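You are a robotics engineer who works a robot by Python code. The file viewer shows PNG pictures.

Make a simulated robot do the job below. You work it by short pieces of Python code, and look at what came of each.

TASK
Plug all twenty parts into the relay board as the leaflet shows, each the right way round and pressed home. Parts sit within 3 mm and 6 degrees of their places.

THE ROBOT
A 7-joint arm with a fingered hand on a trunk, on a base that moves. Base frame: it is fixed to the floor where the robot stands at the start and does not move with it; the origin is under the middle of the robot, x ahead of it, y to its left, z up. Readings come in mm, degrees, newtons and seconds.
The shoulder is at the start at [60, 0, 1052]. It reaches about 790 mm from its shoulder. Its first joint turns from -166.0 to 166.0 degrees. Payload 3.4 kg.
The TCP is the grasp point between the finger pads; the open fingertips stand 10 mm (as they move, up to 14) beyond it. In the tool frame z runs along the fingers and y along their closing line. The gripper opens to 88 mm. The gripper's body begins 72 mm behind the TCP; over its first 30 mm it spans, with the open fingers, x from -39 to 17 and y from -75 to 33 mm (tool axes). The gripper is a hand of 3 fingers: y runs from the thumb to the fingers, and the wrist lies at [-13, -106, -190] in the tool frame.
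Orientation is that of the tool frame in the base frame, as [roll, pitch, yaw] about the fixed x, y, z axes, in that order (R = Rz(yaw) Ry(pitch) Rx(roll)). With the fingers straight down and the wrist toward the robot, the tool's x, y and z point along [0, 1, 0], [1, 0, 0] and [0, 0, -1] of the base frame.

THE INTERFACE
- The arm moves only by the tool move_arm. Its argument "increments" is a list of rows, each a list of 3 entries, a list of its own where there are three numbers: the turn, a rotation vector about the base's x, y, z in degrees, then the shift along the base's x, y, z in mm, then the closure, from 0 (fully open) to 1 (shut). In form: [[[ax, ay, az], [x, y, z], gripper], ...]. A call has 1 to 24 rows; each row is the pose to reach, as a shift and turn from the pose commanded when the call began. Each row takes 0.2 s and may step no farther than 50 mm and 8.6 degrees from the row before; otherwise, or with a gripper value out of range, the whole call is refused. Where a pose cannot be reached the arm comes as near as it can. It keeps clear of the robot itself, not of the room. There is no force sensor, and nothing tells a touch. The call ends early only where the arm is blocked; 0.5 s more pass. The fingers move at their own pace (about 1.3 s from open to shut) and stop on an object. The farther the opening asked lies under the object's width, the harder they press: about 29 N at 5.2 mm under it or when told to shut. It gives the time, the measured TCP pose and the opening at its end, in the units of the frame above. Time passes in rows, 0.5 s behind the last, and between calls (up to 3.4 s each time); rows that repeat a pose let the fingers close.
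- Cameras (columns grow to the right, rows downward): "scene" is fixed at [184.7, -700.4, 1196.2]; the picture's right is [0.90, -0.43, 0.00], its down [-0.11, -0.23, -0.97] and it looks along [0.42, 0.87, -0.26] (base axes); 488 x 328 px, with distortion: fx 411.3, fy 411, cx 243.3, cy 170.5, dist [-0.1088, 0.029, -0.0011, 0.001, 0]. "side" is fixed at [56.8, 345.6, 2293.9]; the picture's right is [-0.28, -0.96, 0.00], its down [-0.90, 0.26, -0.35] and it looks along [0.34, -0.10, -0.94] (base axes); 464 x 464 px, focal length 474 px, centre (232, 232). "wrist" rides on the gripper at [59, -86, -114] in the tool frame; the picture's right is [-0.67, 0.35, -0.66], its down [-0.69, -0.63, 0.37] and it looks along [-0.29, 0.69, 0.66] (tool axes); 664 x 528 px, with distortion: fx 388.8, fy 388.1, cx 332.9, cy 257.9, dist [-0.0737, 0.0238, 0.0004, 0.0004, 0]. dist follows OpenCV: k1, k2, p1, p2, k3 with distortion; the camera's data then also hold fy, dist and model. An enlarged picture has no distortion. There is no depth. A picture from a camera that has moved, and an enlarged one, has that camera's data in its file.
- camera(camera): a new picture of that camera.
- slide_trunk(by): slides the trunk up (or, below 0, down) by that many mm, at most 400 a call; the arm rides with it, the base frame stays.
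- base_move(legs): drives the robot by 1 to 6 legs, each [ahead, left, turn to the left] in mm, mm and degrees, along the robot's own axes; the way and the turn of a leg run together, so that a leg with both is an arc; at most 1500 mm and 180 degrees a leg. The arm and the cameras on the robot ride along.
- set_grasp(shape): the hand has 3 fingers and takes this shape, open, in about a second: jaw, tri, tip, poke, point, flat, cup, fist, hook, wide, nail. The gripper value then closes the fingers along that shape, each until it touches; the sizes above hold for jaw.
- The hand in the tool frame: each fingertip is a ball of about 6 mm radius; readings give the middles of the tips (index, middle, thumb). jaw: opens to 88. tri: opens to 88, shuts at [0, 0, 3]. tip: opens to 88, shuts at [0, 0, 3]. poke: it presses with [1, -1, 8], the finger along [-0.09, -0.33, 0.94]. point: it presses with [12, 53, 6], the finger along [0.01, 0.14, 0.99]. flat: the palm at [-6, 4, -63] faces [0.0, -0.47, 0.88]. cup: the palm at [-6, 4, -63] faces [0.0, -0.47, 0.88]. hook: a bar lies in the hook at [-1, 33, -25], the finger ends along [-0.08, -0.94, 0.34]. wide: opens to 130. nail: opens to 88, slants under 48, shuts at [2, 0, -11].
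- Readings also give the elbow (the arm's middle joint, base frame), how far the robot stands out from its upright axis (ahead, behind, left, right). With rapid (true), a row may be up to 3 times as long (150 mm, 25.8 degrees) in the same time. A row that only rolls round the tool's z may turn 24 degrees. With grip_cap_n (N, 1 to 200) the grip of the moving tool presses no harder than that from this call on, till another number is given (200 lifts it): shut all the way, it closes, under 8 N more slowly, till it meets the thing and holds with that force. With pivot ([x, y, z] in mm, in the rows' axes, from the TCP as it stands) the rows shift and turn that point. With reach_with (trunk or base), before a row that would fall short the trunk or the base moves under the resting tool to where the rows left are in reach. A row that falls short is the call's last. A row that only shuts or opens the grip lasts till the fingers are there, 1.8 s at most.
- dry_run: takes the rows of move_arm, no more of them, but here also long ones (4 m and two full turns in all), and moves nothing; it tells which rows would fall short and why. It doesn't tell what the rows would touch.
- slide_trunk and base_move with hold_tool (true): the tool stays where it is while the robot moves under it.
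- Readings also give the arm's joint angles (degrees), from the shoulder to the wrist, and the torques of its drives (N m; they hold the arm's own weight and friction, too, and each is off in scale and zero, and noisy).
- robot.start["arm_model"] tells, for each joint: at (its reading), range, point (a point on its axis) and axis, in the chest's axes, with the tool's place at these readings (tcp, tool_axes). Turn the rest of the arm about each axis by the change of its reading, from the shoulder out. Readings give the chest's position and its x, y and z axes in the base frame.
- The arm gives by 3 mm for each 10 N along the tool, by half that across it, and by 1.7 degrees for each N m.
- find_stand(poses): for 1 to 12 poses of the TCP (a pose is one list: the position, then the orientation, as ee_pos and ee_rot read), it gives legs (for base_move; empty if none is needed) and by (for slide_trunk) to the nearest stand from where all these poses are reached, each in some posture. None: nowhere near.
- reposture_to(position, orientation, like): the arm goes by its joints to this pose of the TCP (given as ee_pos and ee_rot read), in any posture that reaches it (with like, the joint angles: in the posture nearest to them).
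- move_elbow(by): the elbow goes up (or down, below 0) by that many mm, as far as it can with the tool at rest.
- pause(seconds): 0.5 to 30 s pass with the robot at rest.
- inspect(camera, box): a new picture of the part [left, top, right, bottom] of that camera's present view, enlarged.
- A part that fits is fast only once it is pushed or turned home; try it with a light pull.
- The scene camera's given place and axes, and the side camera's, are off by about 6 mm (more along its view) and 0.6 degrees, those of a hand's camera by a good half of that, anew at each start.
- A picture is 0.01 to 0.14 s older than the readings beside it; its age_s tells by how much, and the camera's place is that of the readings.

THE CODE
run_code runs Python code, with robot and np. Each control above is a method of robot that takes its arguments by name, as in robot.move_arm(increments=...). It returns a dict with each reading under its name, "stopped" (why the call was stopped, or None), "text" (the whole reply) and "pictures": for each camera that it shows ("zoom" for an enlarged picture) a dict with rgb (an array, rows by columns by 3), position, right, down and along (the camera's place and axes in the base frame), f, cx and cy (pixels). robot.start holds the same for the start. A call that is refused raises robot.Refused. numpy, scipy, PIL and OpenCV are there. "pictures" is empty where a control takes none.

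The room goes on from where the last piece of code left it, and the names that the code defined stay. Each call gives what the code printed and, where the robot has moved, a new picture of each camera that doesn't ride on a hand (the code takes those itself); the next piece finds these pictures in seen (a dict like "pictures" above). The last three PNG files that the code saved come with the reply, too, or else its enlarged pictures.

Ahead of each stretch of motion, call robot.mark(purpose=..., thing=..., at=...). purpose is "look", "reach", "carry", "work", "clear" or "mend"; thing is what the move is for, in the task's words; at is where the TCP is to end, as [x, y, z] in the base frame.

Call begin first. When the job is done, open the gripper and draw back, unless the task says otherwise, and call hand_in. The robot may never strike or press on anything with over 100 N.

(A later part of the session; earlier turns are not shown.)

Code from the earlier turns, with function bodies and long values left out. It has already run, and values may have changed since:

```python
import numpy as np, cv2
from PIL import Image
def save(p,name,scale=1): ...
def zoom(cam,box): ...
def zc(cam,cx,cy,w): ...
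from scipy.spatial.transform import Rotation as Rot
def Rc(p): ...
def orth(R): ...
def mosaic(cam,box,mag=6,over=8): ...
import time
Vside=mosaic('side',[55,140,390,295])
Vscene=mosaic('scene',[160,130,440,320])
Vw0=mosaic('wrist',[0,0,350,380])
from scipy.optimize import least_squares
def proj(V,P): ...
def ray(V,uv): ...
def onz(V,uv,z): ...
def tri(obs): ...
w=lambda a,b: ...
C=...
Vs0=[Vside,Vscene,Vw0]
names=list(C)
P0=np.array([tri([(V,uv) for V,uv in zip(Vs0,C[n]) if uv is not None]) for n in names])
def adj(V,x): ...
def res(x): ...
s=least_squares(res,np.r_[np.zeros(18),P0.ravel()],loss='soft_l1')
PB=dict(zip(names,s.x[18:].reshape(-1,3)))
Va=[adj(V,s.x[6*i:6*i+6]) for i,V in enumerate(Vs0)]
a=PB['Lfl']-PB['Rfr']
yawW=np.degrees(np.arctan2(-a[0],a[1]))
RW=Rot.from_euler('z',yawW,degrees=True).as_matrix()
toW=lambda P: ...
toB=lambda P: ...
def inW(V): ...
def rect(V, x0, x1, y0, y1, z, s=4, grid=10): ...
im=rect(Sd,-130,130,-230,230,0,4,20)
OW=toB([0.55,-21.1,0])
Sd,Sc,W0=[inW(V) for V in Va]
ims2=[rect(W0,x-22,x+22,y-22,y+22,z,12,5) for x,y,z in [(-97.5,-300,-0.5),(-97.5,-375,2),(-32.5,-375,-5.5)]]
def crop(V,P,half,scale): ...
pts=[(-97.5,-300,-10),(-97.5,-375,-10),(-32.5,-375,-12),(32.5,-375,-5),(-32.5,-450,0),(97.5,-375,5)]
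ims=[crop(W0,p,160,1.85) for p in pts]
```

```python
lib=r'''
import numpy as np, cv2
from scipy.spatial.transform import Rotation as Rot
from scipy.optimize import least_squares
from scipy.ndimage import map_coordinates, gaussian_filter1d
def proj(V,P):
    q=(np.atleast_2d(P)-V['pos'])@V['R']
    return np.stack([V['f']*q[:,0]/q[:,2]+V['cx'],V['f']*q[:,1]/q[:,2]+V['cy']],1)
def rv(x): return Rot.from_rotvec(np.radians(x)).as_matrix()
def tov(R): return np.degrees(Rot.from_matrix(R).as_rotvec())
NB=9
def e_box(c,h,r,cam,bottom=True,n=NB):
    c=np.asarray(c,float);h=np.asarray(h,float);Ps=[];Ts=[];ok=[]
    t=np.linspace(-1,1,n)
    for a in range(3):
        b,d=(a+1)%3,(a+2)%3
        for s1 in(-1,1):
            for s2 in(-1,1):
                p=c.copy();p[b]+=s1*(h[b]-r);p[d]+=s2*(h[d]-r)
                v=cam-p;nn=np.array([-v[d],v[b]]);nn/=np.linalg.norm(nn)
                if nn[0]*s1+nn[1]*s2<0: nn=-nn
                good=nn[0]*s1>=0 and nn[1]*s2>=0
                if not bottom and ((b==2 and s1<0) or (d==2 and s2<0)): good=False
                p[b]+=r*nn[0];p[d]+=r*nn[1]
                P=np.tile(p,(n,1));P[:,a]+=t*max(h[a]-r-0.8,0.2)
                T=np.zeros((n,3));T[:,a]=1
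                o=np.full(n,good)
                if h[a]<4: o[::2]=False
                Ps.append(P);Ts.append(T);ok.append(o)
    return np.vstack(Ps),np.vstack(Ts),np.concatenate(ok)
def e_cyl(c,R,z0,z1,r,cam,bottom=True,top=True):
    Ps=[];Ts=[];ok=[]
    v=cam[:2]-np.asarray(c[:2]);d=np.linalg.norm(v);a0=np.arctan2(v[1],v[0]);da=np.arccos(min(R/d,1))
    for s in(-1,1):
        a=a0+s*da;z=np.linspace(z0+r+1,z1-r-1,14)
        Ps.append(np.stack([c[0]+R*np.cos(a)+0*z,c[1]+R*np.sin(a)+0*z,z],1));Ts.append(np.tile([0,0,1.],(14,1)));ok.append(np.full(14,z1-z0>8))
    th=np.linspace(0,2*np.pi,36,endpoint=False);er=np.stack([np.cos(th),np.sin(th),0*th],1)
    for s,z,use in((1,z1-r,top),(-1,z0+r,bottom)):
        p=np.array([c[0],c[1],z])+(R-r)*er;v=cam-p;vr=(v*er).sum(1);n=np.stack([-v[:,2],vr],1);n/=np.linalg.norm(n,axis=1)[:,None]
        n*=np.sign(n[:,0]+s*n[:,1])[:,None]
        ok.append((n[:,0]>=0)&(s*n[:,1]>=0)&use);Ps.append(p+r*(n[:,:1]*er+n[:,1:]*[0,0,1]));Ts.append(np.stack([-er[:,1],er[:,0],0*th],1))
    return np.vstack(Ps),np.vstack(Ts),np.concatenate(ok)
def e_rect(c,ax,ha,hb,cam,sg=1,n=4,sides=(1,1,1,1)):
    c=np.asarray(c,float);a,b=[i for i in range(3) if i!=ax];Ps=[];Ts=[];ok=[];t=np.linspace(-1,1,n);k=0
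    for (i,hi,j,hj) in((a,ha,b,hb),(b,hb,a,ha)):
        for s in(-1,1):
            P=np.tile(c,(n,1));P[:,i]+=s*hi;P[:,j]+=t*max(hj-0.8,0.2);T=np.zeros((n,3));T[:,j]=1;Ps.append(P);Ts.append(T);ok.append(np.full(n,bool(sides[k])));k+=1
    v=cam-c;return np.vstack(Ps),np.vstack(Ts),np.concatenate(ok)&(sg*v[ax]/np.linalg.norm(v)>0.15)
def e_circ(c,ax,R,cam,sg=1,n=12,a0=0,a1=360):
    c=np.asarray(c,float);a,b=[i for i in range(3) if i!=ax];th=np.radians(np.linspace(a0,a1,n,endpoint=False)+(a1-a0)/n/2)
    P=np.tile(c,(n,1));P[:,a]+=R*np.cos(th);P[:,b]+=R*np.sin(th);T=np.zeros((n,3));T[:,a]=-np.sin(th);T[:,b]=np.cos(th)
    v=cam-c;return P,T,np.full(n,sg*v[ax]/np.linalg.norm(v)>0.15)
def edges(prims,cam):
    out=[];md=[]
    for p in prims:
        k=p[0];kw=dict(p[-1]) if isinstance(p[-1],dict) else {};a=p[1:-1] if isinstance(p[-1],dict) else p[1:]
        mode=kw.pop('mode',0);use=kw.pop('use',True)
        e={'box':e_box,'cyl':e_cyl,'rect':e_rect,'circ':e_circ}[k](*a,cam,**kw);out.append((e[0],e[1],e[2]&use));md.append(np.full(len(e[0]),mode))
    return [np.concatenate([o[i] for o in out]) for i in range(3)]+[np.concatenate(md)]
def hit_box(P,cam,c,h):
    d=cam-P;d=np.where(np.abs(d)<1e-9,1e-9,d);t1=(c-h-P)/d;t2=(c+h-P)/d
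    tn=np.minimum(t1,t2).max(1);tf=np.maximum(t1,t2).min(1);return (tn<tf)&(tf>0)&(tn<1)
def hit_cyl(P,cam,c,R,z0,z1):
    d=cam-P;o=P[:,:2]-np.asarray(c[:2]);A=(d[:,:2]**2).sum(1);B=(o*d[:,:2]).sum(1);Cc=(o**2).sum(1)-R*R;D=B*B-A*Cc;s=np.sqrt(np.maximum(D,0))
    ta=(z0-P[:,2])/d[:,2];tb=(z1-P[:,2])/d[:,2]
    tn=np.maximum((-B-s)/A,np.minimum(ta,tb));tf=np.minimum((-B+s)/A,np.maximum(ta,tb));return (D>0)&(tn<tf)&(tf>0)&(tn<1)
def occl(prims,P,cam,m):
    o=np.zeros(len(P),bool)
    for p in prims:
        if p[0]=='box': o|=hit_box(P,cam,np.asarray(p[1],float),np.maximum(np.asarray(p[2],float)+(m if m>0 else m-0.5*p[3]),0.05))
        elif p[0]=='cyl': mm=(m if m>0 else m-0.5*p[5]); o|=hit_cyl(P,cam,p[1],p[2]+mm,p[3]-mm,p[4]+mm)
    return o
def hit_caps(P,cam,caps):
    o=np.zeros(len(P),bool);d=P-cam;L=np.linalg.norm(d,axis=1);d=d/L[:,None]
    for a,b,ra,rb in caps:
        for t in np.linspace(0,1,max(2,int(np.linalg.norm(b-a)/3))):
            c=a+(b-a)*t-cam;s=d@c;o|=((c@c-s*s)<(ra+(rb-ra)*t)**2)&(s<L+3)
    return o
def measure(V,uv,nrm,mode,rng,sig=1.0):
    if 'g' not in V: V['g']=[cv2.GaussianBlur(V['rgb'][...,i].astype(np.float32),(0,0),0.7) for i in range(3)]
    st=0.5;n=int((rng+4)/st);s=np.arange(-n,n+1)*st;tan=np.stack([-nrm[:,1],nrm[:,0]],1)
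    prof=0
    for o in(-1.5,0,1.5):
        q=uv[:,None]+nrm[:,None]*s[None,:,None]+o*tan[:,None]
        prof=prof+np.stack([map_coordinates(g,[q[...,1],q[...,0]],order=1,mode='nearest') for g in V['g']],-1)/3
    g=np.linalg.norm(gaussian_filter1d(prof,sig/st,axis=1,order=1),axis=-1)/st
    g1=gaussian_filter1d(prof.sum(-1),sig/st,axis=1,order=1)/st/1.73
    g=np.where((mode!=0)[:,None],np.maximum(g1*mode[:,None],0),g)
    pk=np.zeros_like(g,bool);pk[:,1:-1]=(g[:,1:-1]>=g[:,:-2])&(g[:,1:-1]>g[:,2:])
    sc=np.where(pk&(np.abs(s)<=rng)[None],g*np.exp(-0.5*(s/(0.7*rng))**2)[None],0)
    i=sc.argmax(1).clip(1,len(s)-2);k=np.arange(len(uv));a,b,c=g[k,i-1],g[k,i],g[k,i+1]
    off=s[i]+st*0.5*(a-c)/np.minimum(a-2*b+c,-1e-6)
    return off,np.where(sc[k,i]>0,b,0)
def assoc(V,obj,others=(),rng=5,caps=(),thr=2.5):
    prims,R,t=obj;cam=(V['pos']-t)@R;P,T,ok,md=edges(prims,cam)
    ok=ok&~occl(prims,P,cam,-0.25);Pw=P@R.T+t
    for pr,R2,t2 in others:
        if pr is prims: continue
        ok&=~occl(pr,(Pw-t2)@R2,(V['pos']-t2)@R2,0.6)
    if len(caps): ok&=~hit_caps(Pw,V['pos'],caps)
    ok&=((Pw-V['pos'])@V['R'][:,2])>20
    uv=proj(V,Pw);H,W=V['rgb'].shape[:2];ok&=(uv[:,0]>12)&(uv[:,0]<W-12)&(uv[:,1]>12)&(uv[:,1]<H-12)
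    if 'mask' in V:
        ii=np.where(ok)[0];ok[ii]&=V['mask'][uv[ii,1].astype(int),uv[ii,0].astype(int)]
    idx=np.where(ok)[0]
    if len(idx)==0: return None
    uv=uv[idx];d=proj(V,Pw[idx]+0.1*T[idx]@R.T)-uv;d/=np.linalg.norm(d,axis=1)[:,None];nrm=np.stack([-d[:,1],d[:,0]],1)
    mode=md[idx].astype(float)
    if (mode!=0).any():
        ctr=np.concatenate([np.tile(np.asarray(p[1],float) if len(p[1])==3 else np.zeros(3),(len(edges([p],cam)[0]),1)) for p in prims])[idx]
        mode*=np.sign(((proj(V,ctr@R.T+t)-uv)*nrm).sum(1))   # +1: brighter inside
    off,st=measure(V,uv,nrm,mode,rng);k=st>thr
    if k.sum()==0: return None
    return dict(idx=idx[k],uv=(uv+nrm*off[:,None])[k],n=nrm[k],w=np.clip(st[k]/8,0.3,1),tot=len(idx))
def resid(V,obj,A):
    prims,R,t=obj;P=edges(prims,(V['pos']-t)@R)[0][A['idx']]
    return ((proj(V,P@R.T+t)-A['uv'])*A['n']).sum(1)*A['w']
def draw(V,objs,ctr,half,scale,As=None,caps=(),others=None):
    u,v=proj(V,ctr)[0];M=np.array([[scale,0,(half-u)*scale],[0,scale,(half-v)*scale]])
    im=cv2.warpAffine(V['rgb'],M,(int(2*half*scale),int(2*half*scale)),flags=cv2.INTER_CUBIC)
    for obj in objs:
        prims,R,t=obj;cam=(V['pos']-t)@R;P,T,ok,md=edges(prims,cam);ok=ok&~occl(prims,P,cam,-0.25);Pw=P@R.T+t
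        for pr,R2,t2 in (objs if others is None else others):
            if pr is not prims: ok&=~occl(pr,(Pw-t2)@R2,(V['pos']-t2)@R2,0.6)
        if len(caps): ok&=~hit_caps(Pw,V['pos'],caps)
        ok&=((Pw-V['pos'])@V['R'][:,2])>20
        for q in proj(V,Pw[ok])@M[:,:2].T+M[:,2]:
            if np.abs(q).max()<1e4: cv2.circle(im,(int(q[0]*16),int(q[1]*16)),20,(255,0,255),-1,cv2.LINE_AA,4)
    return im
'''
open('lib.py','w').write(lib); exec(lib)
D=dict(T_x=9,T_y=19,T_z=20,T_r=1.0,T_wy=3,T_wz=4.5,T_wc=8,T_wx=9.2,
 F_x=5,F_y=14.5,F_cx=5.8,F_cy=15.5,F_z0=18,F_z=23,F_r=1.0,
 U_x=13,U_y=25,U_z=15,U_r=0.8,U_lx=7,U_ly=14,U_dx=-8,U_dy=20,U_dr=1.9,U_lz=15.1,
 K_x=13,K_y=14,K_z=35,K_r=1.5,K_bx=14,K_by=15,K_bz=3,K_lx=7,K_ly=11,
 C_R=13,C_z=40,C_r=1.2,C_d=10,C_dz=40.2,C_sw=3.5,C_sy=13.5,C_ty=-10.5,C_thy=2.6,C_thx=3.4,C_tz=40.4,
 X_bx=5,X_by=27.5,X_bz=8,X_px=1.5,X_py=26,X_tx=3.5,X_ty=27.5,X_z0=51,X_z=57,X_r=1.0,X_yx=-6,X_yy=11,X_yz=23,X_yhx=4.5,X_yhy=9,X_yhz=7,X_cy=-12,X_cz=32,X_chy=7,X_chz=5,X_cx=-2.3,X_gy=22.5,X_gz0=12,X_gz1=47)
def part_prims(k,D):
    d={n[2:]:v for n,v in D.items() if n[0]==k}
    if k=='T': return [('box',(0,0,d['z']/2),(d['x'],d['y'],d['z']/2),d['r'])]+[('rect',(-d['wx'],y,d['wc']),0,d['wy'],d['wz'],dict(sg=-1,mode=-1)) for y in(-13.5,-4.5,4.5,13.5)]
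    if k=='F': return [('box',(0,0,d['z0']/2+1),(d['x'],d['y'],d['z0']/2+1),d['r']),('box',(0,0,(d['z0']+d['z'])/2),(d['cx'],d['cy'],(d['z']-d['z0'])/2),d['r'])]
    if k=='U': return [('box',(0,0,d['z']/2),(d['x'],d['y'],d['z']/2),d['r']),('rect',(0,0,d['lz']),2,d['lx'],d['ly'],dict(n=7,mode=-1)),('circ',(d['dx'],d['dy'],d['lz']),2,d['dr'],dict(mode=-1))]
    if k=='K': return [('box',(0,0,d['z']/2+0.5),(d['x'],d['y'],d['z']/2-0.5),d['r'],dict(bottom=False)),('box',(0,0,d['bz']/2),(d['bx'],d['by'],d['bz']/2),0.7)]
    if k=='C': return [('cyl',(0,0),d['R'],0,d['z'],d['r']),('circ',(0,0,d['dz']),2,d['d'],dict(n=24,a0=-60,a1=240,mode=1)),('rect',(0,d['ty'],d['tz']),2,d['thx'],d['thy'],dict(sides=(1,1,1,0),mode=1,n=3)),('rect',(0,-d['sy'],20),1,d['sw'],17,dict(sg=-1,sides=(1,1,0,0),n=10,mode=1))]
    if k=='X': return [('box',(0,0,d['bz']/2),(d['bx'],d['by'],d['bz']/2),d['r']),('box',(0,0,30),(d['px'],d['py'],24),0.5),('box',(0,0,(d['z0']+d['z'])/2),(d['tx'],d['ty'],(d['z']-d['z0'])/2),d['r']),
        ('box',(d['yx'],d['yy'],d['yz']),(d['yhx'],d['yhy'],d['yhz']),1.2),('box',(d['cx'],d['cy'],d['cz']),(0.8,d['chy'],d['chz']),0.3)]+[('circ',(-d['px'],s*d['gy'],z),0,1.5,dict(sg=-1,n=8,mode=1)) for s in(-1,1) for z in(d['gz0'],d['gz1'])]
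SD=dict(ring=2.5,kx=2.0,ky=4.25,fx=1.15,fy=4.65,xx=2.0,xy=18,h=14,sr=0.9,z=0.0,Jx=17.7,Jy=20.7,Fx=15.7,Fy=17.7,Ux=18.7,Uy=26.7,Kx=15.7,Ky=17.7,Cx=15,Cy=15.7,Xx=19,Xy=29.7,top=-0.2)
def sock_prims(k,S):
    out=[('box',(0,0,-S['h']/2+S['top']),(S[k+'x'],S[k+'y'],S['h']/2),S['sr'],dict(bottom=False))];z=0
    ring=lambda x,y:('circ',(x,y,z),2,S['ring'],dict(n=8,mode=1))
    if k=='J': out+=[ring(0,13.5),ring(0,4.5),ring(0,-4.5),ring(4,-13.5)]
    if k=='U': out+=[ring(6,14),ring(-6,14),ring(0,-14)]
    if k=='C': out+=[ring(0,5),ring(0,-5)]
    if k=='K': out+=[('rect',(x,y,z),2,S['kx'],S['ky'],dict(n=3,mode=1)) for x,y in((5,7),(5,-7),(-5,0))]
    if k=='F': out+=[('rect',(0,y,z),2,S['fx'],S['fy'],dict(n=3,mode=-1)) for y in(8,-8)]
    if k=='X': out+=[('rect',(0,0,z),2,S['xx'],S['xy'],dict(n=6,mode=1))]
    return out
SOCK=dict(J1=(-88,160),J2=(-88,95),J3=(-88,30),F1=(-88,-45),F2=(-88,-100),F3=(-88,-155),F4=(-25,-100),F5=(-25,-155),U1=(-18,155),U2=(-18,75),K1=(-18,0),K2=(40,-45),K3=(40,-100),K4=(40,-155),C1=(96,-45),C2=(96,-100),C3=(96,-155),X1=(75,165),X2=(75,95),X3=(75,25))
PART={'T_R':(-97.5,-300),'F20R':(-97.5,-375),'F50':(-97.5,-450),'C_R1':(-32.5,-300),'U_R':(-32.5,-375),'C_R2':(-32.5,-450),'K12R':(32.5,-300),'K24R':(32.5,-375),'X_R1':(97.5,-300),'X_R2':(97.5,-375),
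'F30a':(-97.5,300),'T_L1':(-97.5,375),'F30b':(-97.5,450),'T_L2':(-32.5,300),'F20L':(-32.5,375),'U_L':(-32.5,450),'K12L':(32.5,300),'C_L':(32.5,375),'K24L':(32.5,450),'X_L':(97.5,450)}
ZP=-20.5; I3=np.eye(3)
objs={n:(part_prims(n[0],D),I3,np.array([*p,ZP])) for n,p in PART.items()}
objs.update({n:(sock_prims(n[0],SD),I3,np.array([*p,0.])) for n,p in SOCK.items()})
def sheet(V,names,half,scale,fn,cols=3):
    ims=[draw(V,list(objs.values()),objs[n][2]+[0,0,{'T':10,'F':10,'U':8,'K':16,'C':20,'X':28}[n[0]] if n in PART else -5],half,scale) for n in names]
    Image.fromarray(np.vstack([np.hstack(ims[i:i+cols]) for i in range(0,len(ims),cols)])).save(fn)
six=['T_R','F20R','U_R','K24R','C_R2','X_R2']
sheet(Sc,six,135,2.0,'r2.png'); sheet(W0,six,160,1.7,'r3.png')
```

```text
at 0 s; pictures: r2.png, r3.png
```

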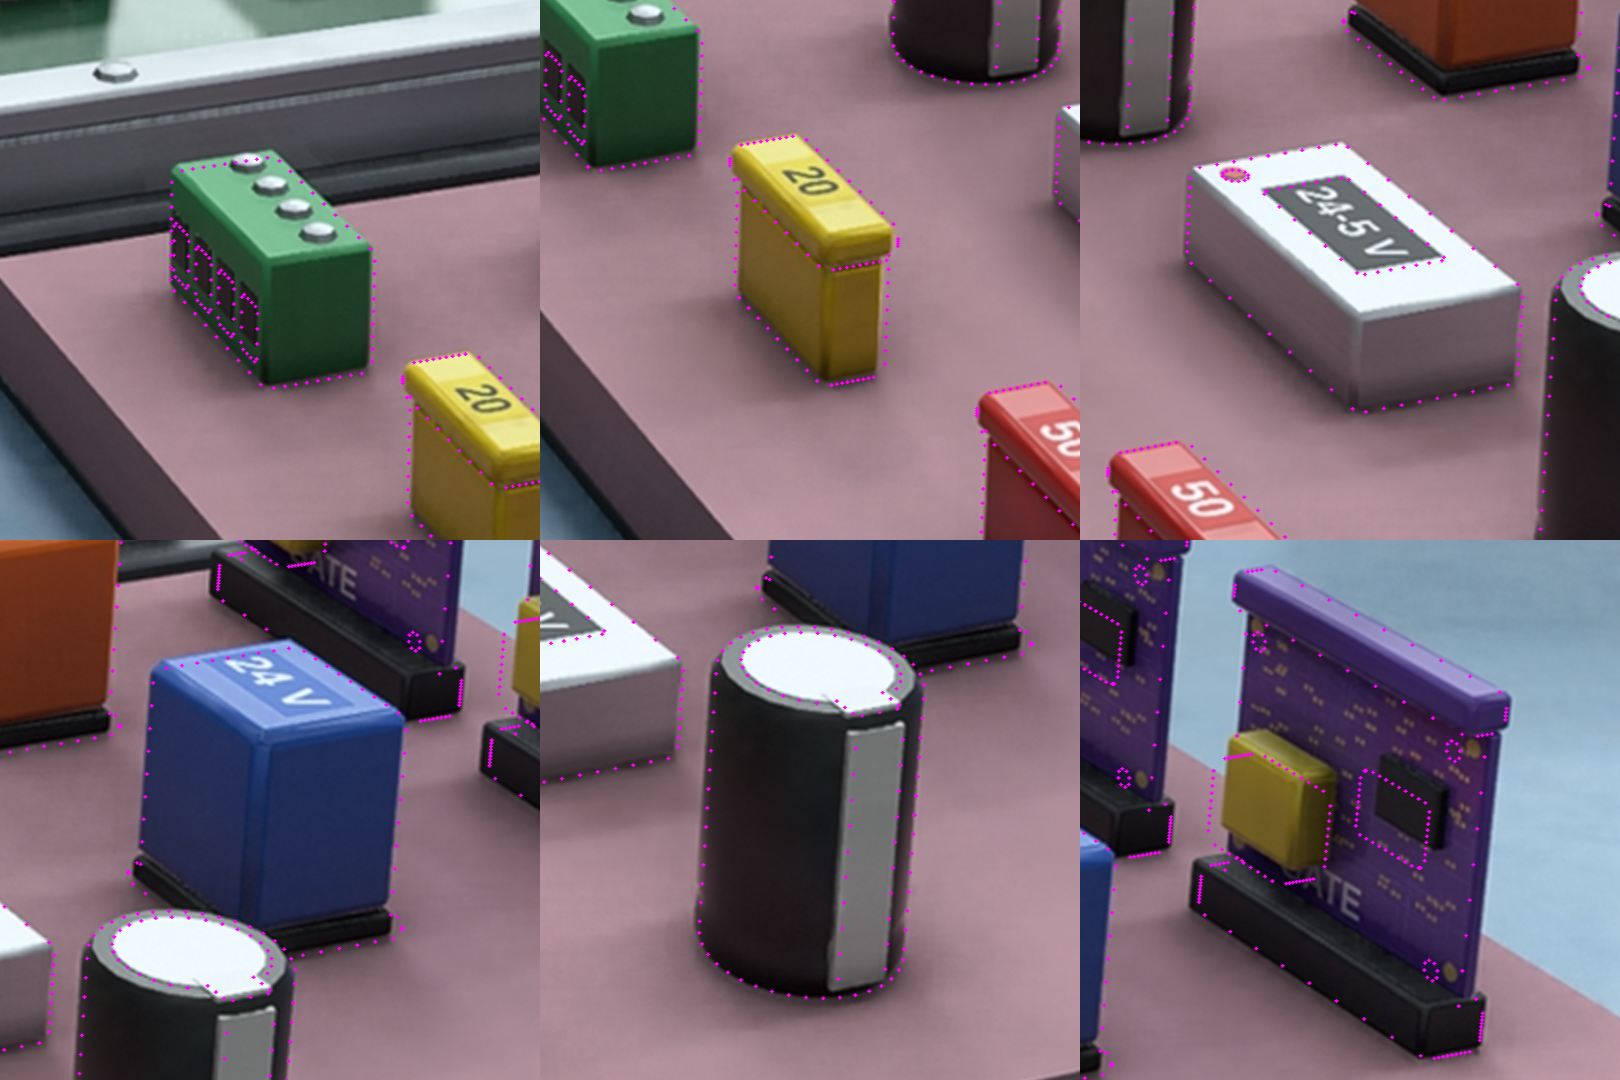

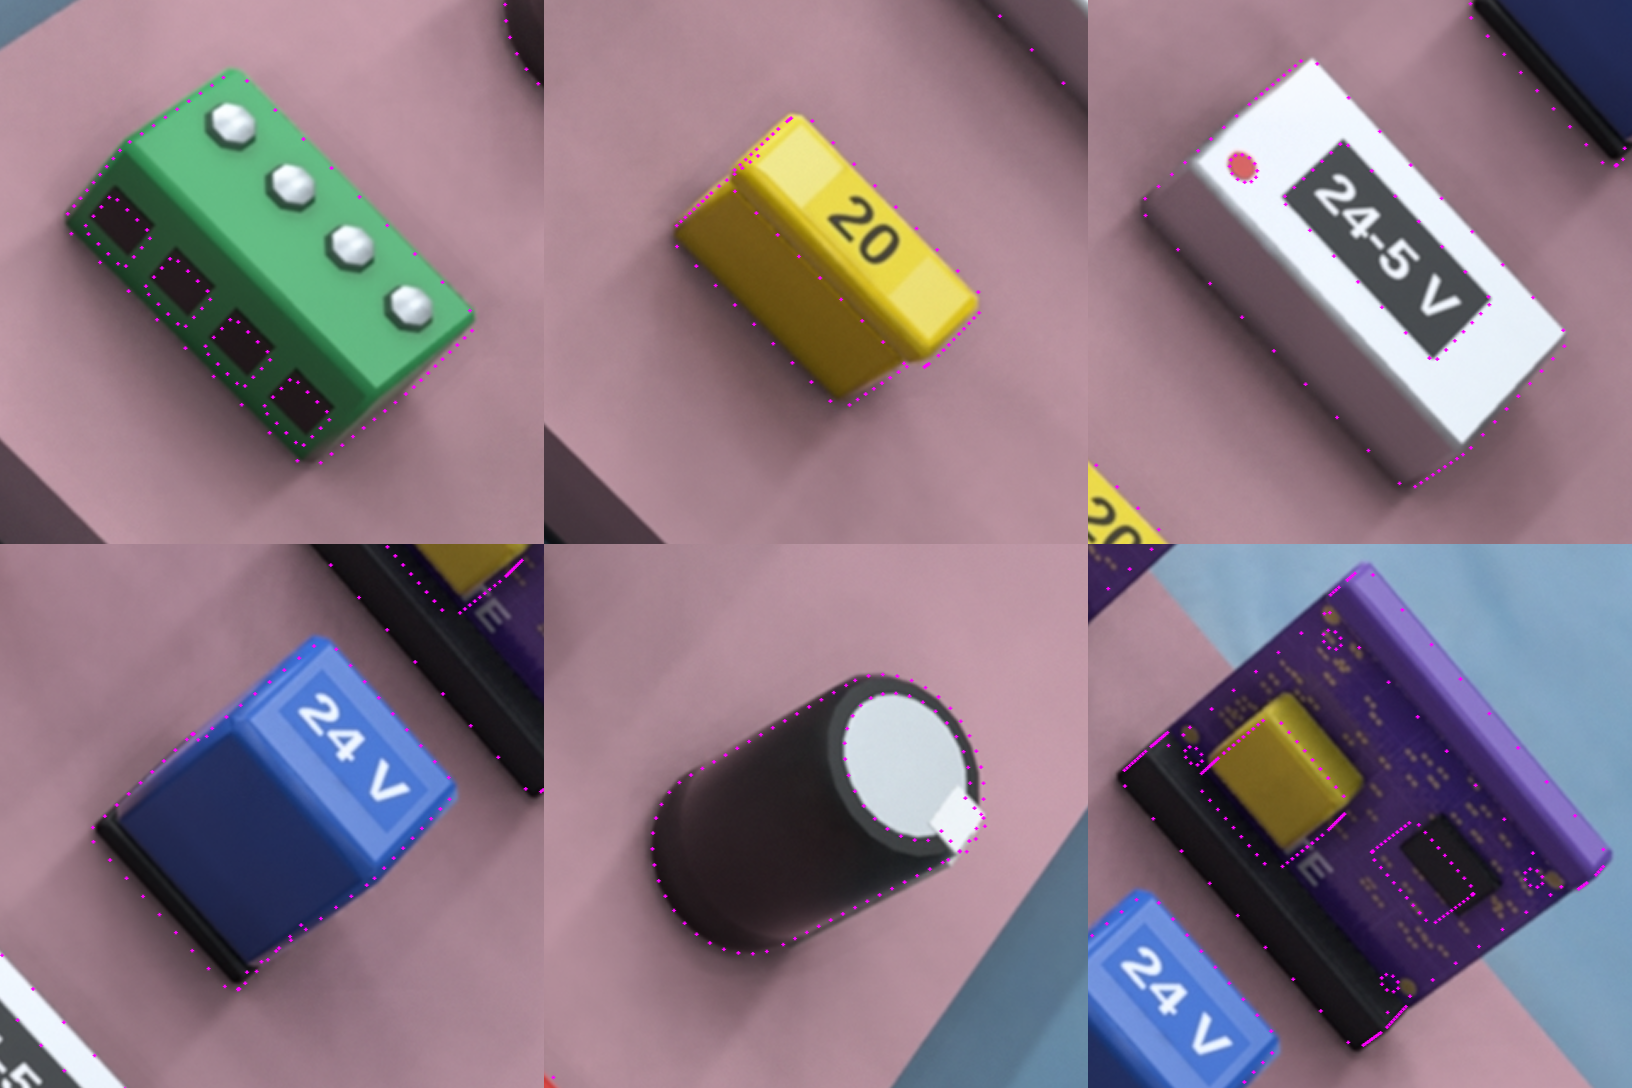

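```python
D.update(T_z=20.7,T_wc=9,T_wz=4,K_z=36,K_bx=13.5,K_by=14.5,X_px=2,X_yx=-5.5,X_yy=10,X_yz=26,X_cy=-13,X_cz=35,X_cx=-2.8,X_gz0=13.5,X_gz1=48.5,X_bx=6,X_gy=23,X_yhx=4,X_bz=8.5,X_z0=52,X_z=57.5)
def camadj(V,x):
    V2=dict(V);V2['pos']=V['pos']+x[:3];V2['R']=V['R']@rv(x[3:6]);return V2
class Joint:
    def __init__(s,views):
        s.views=views; s.p={}; s.sig={}
        for k,v in D.items(): s.p[k]=v; s.sig[k]=1.0
        for k,v in SD.items(): s.p['s'+k]=v; s.sig['s'+k]=0.5
        s.p['ZP']=ZP; s.sig['ZP']=1
        for n in PART:
            for a in 'xya': s.p[n+'.'+a]=0.; s.sig[n+'.'+a]=0.3 if a!='a' else 0.5
        for v in views: s.addview(v)
        s.p0=dict(s.p)
    def addview(s,v):
        for i in range(6): s.p[v+'#%d'%i]=0.; s.sig[v+'#%d'%i]=5 if i<3 else 0.5
    def obj(s,n,p=None):
        p=p or s.p
        if n in PART: return (part_prims(n[0],{k:p[k] for k in D}),rv([0,0,p[n+'.a']]),np.array([PART[n][0]+p[n+'.x'],PART[n][1]+p[n+'.y'],p['ZP']]))
        return (sock_prims(n[0],{k:p['s'+k] for k in SD}),I3,np.array([*SOCK[n],0.]))
    def view(s,v,p=None):
        p=p or s.p; return camadj(s.views[v],np.array([p[v+'#%d'%i] for i in range(6)]))
    def deps(s,v,n):
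        d=[v+'#%d'%i for i in range(6)]
        if n in PART: return d+[k for k in D if k[0]==n[0]]+['ZP']+[n+'.'+a for a in 'xya']
        return d+['s'+k for k in [n[0]+'x',n[0]+'y','h','sr','top']+{'J':['ring'],'U':['ring'],'C':['ring'],'K':['kx','ky'],'F':['fx','fy'],'X':['xx','xy']}[n[0]]]
    def step(s,rng,scale=0.5,caps={}):
        keys=list(s.p);ki={k:i for i,k in enumerate(keys)};ob={n:s.obj(n) for n in list(PART)+list(SOCK)};Js=[];rs=[];st={}
        for v in s.views:
            if 'g' not in s.views[v]: measure(s.views[v],np.array([[20.,20]]),np.array([[1.,0]]),np.zeros(1),2)
            V=s.view(v)
            for n,o in ob.items():
                near=[q for m,q in ob.items() if np.linalg.norm(q[2]-o[2])<200]
                A=assoc(V,o,near,rng*s.views[v].get('rs',1),caps.get(v,()))
                if A is None: continue
                r0=resid(V,o,A);J=np.zeros((len(r0),len(keys)))
                for k in s.deps(v,n):
                    p=dict(s.p);p[k]+=0.01;J[:,ki[k]]=(resid(s.view(v,p),s.obj(n,p) if '#' not in k else o,A)-r0)/0.01
                Js.append(J);rs.append(r0);st.setdefault(v,[]).append(r0)
        J=np.vstack(Js);r=np.concatenate(rs);sg=np.array([s.sig[k] for k in keys]);dp=np.array([s.p[k]-s.p0[k] for k in keys]);dx=np.zeros(len(keys))
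        for it in range(10):
            e=r+J@dx;w=1/(1+(e/scale)**2)
            dx=-np.linalg.solve((J*w[:,None]).T@J+np.diag(1/sg**2),(J*w[:,None]).T@r+dp/sg**2)
        for k,d in zip(keys,dx): s.p[k]+=d
        print({v:(len(np.concatenate(q)),round(float(np.median(np.abs(np.concatenate(q)))),2)) for v,q in st.items()})
Sd['rs']=0.6
JT=Joint(dict(side=Sd,scene=Sc,w0=W0))
t=time.time()
for rng,sc in((7,2),(5,1),(4,0.7),(3,0.5),(2.5,0.5)): JT.step(rng,sc)
print(time.time()-t)
print({k:round(v,2) for k,v in JT.p.items()})
objs={n:JT.obj(n) for n in list(PART)+list(SOCK)}
sheet(JT.view('scene'),six,135,2.0,'r2.png'); sheet(JT.view('w0'),six,160,1.7,'r3.png')
```

```text
{'side': (3335, 0.65), 'scene': (3202, 1.15), 'w0': (1775, 1.41)}
{'side': (3266, 0.32), 'scene': (3058, 0.36), 'w0': (1761, 0.33)}
{'side': (3156, 0.22), 'scene': (3075, 0.28), 'w0': (1744, 0.22)}
{'side': (3140, 0.2), 'scene': (3054, 0.25), 'w0': (1777, 0.21)}
{'side': (3152, 0.19), 'scene': (3062, 0.24), 'w0': (1779, 0.19)}
12.899374961853027
{'T_x': np.float64(8.94), 'T_y': np.float64(18.97), 'T_z': np.float64(20.95), 'T_r': np.float64(1.31), 'T_wy': np.float64(2.96), 'T_wz': np.float64(4.15), 'T_wc': np.float64(9.93), 'T_wx': np.float64(9.07), 'F_x': np.float64(4.48), 'F_y': np.float64(14.5), 'F_cx': np.float64(5.48), 'F_cy': np.float64(15.45), 'F_z0': np.float64(17.52), 'F_z': np.float64(23.1), 'F_r': np.float64(1.67), 'U_x': np.float64(13.15), 'U_y': np.float64(24.19), 'U_z': np.float64(14.08), 'U_r': np.float64(-0.38), 'U_lx': np.float64(6.9), 'U_ly': np.float64(13.92), 'U_dx': np.float64(-8.12), 'U_dy': np.float64(19.96), 'U_dr': np.float64(1.86), 'U_lz': np.float64(15.25), 'K_x': np.float64(12.88), 'K_y': np.float64(14.98), 'K_z': np.float64(36.08), 'K_r': np.float64(2.78), 'K_bx': np.float64(12.73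), 'K_by': np.float64(14.91), 'K_bz': np.float64(3.62), 'K_lx': np.float64(7.0), 'K_ly': np.float64(11.0), 'C_R': np.float64(13.19), 'C_z': np.float64(39.62), 'C_r': np.float64(1.72), 'C_d': np.float64(9.65), 'C_dz': np.float64(40.2), 'C_sw': np.float64(4.21), 'C_sy': np.float64(13.35), 'C_ty': np.float64(-10.23), 'C_thy': np.float64(2.33), 'C_thx': np.float64(4.14), 'C_tz': np.float64(40.36), 'X_bx': np.float64(6.56), 'X_by': np.float64(27.9), 'X_bz': np.float64(9.04), 'X_px': np.float64(0.03), 'X_py': np.float64(27.97), 'X_tx': np.float64(3.79), 'X_ty': np.float64(27.9), 'X_z0': np.float64(51.29), 'X_z': np.float64(57.26), 'X_r': np.float64(1.07), 'X_yx': np.float64(-3.78), 'X_yy': np.float64(12.05), 'X_yz': np.float64(25.04), 'X_yhx': np.float64(3.83), 'X_yhy': np.float64(9.04), 'X_yhz': np.float64(7.94), 'X_cy': np.float64(-13.99), 'X_cz': np.float64(35.12), 'X_chy': np.float64(6.93), 'X_chz': np.float64(5.09), 'X_cx': np.float64(-0.73), 'X_gy': np.float64(25.0), 'X_gz0': np.float64(12.14), 'X_gz1': np.float64(47.78), 'sring': np.float64(2.77), 'skx': np.float64(2.13), 'sky': np.float64(4.36), 'sfx': np.float64(1.17), 'sfy': np.float64(4.65), 'sxx': np.float64(2.49), 'sxy': np.float64(18.58), 'sh': np.float64(14.0), 'ssr': np.float64(1.57), 'sz': np.float64(0.0), 'sJx': np.float64(18.38), 'sJy': np.float64(21.03), 'sFx': np.float64(16.0), 'sFy': np.float64(18.08), 'sUx': np.float64(19.26), 'sUy': np.float64(27.03), 'sKx': np.float64(15.94), 'sKy': np.float64(17.98), 'sCx': np.float64(15.84), 'sCy': np.float64(16.04), 'sXx': np.float64(19.72), 'sXy': np.float64(30.0), 'stop': np.float64(-0.24), 'ZP': np.float64(-20.33), 'T_R.x': np.float64(0.02), 'T_R.y': np.float64(-0.0), 'T_R.a': np.float64(0.01), 'F20R.x': np.float64(0.05), 'F20R.y': np.float64(-0.0), 'F20R.a': np.float64(-0.13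), 'F50.x': np.float64(-0.03), 'F50.y': np.float64(-0.0), 'F50.a': np.float64(-0.02), 'C_R1.x': np.float64(0.05), 'C_R1.y': np.float64(0.0), 'C_R1.a': np.float64(0.05), 'U_R.x': np.float64(0.01), 'U_R.y': np.float64(-0.02), 'U_R.a': np.float64(-0.1), 'C_R2.x': np.float64(-0.01), 'C_R2.y': np.float64(-0.04), 'C_R2.a': np.float64(0.13), 'K12R.x': np.float64(0.01), 'K12R.y': np.float64(0.08), 'K12R.a': np.float64(0.19), 'K24R.x': np.float64(-0.02), 'K24R.y': np.float64(-0.01), 'K24R.a': np.float64(-0.01), 'X_R1.x': np.float64(0.67), 'X_R1.y': np.float64(0.0), 'X_R1.a': np.float64(-0.01), 'X_R2.x': np.float64(0.68), 'X_R2.y': np.float64(-0.01), 'X_R2.a': np.float64(-0.04), 'F30a.x': np.float64(-0.0), 'F30a.y': np.float64(0.01), 'F30a.a': np.float64(0.05), 'T_L1.x': np.float64(0.01), 'T_L1.y': np.float64(-0.07), 'T_L1.a': np.float64(-0.04), 'F30b.x': np.float64(0.03), 'F30b.y': np.float64(-0.03), 'F30b.a': np.float64(-0.1), 'T_L2.x': np.float64(0.04), 'T_L2.y': np.float64(-0.0), 'T_L2.a': np.float64(-0.01), 'F20L.x': np.float64(0.05), 'F20L.y': np.float64(-0.02), 'F20L.a': np.float64(-0.07), 'U_L.x': np.float64(0.03), 'U_L.y': np.float64(-0.11), 'U_L.a': np.float64(0.14), 'K12L.x': np.float64(0.08), 'K12L.y': np.float64(-0.07), 'K12L.a': np.float64(-0.06), 'C_L.x': np.float64(0.03), 'C_L.y': np.float64(0.04), 'C_L.a': np.float64(0.05), 'K24L.x': np.float64(0.1), 'K24L.y': np.float64(-0.06), 'K24L.a': np.float64(0.09), 'X_L.x': np.float64(0.69), 'X_L.y': np.float64(-0.16), 'X_L.a': np.float64(-0.03), 'side#0': np.float64(-2.55), 'side#1': np.float64(-0.04), 'side#2': np.float64(0.51), 'side#3': np.float64(0.08), 'side#4': np.float64(-0.01), 'side#5': np.float64(0.01), 'scene#0': np.float64(-0.16), 'scene#1': np.float64(-0.38), 'scene#2': np.float64(0.84), 'scene#3': np.float64(-0.06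), 'scene#4': np.float64(0.02), 'scene#5': np.float64(-0.0), 'w0#0': np.float64(0.54), 'w0#1': np.float64(-1.78), 'w0#2': np.float64(0.74), 'w0#3': np.float64(0.06), 'w0#4': np.float64(-0.17), 'w0#5': np.float64(-0.02)}
at 0 s; pictures: r2.png, r3.png
```

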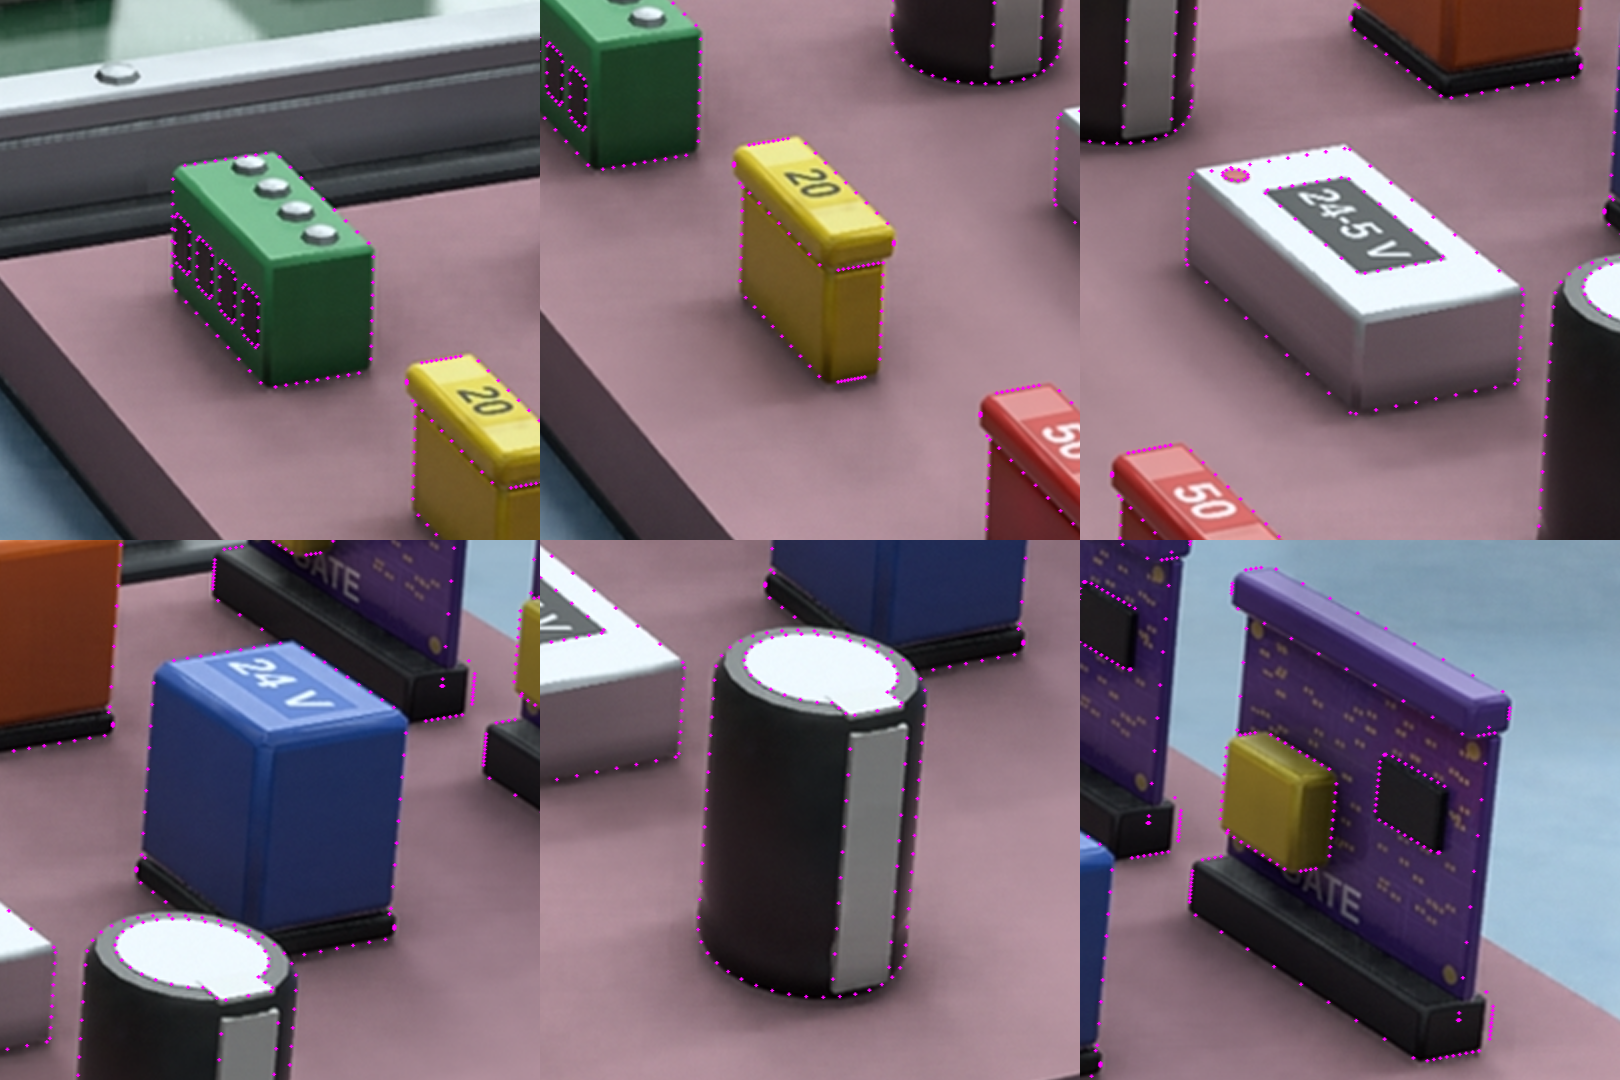

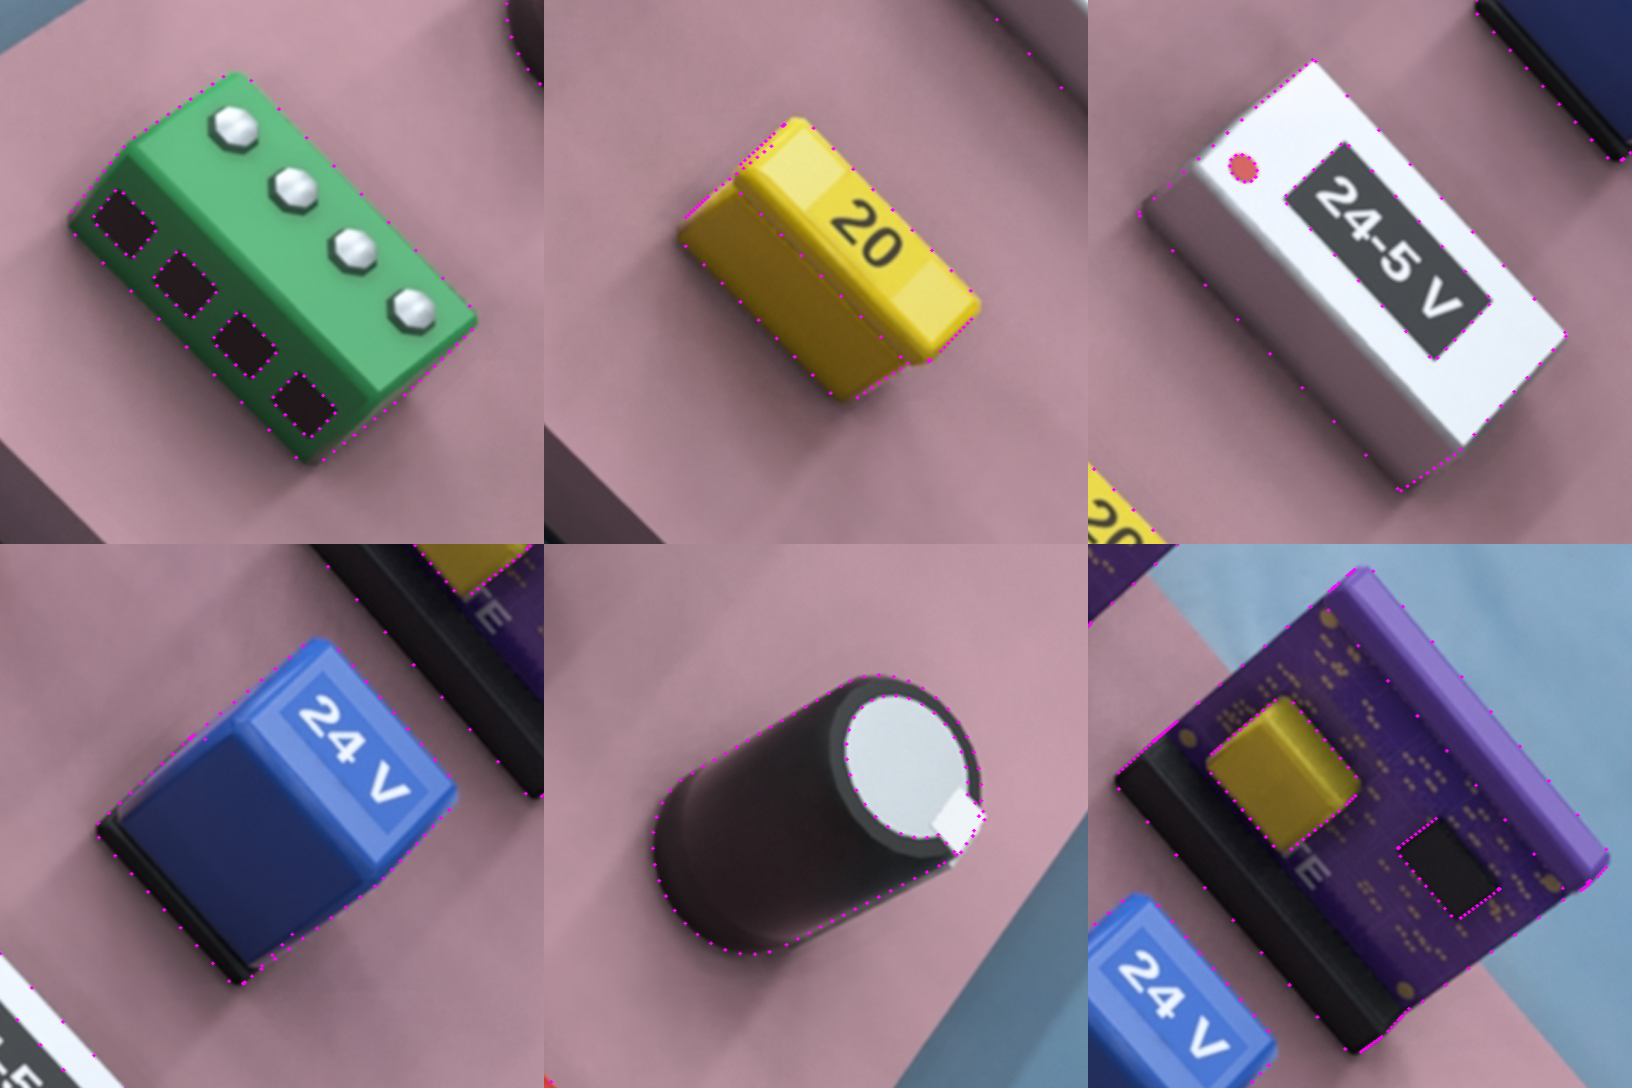

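```python
Sd1,Sc1,W01=JT.view('side'),JT.view('scene'),JT.view('w0')
print('edge',onz(Sd1,(1000,732),-42),onz(Sd1,(1900,575),-42))
print('edge tri',onz(Sc1,(672,1165),-42),onz(Sc1,(20,232),-42), onz(W01,(800/0.6,1358/0.6),-42))
print('pad bottom',tri([(Sc1,(832,1143)),(W01,(985/.6,1373/.6))]))
z=zoom('side',[240,200,464,464]); save(z,'a.png',2.5); zz=dict(f=z['f'],cx=z['cx'],cy=z['cy'],pos=np.array(z['position']),R=orth(Rc(z)))
z=zoom('scene',[0,0,300,328]); save(z,'b.png',3); zs=dict(f=z['f'],cx=z['cx'],cy=z['cy'],pos=np.array(z['position']),R=orth(Rc(z)))
```

```text
edge [-151.02   33.35  -42.  ] [-159.66 -465.86  -42.  ]
edge tri [-166.15 -478.34  -42.  ] [-165.42  448.29  -42.  ] [-167.28 -435.4   -42.  ]
pad bottom [-128.94 -488.13  -38.24]
at 0 s; pictures: a.png, b.png
```

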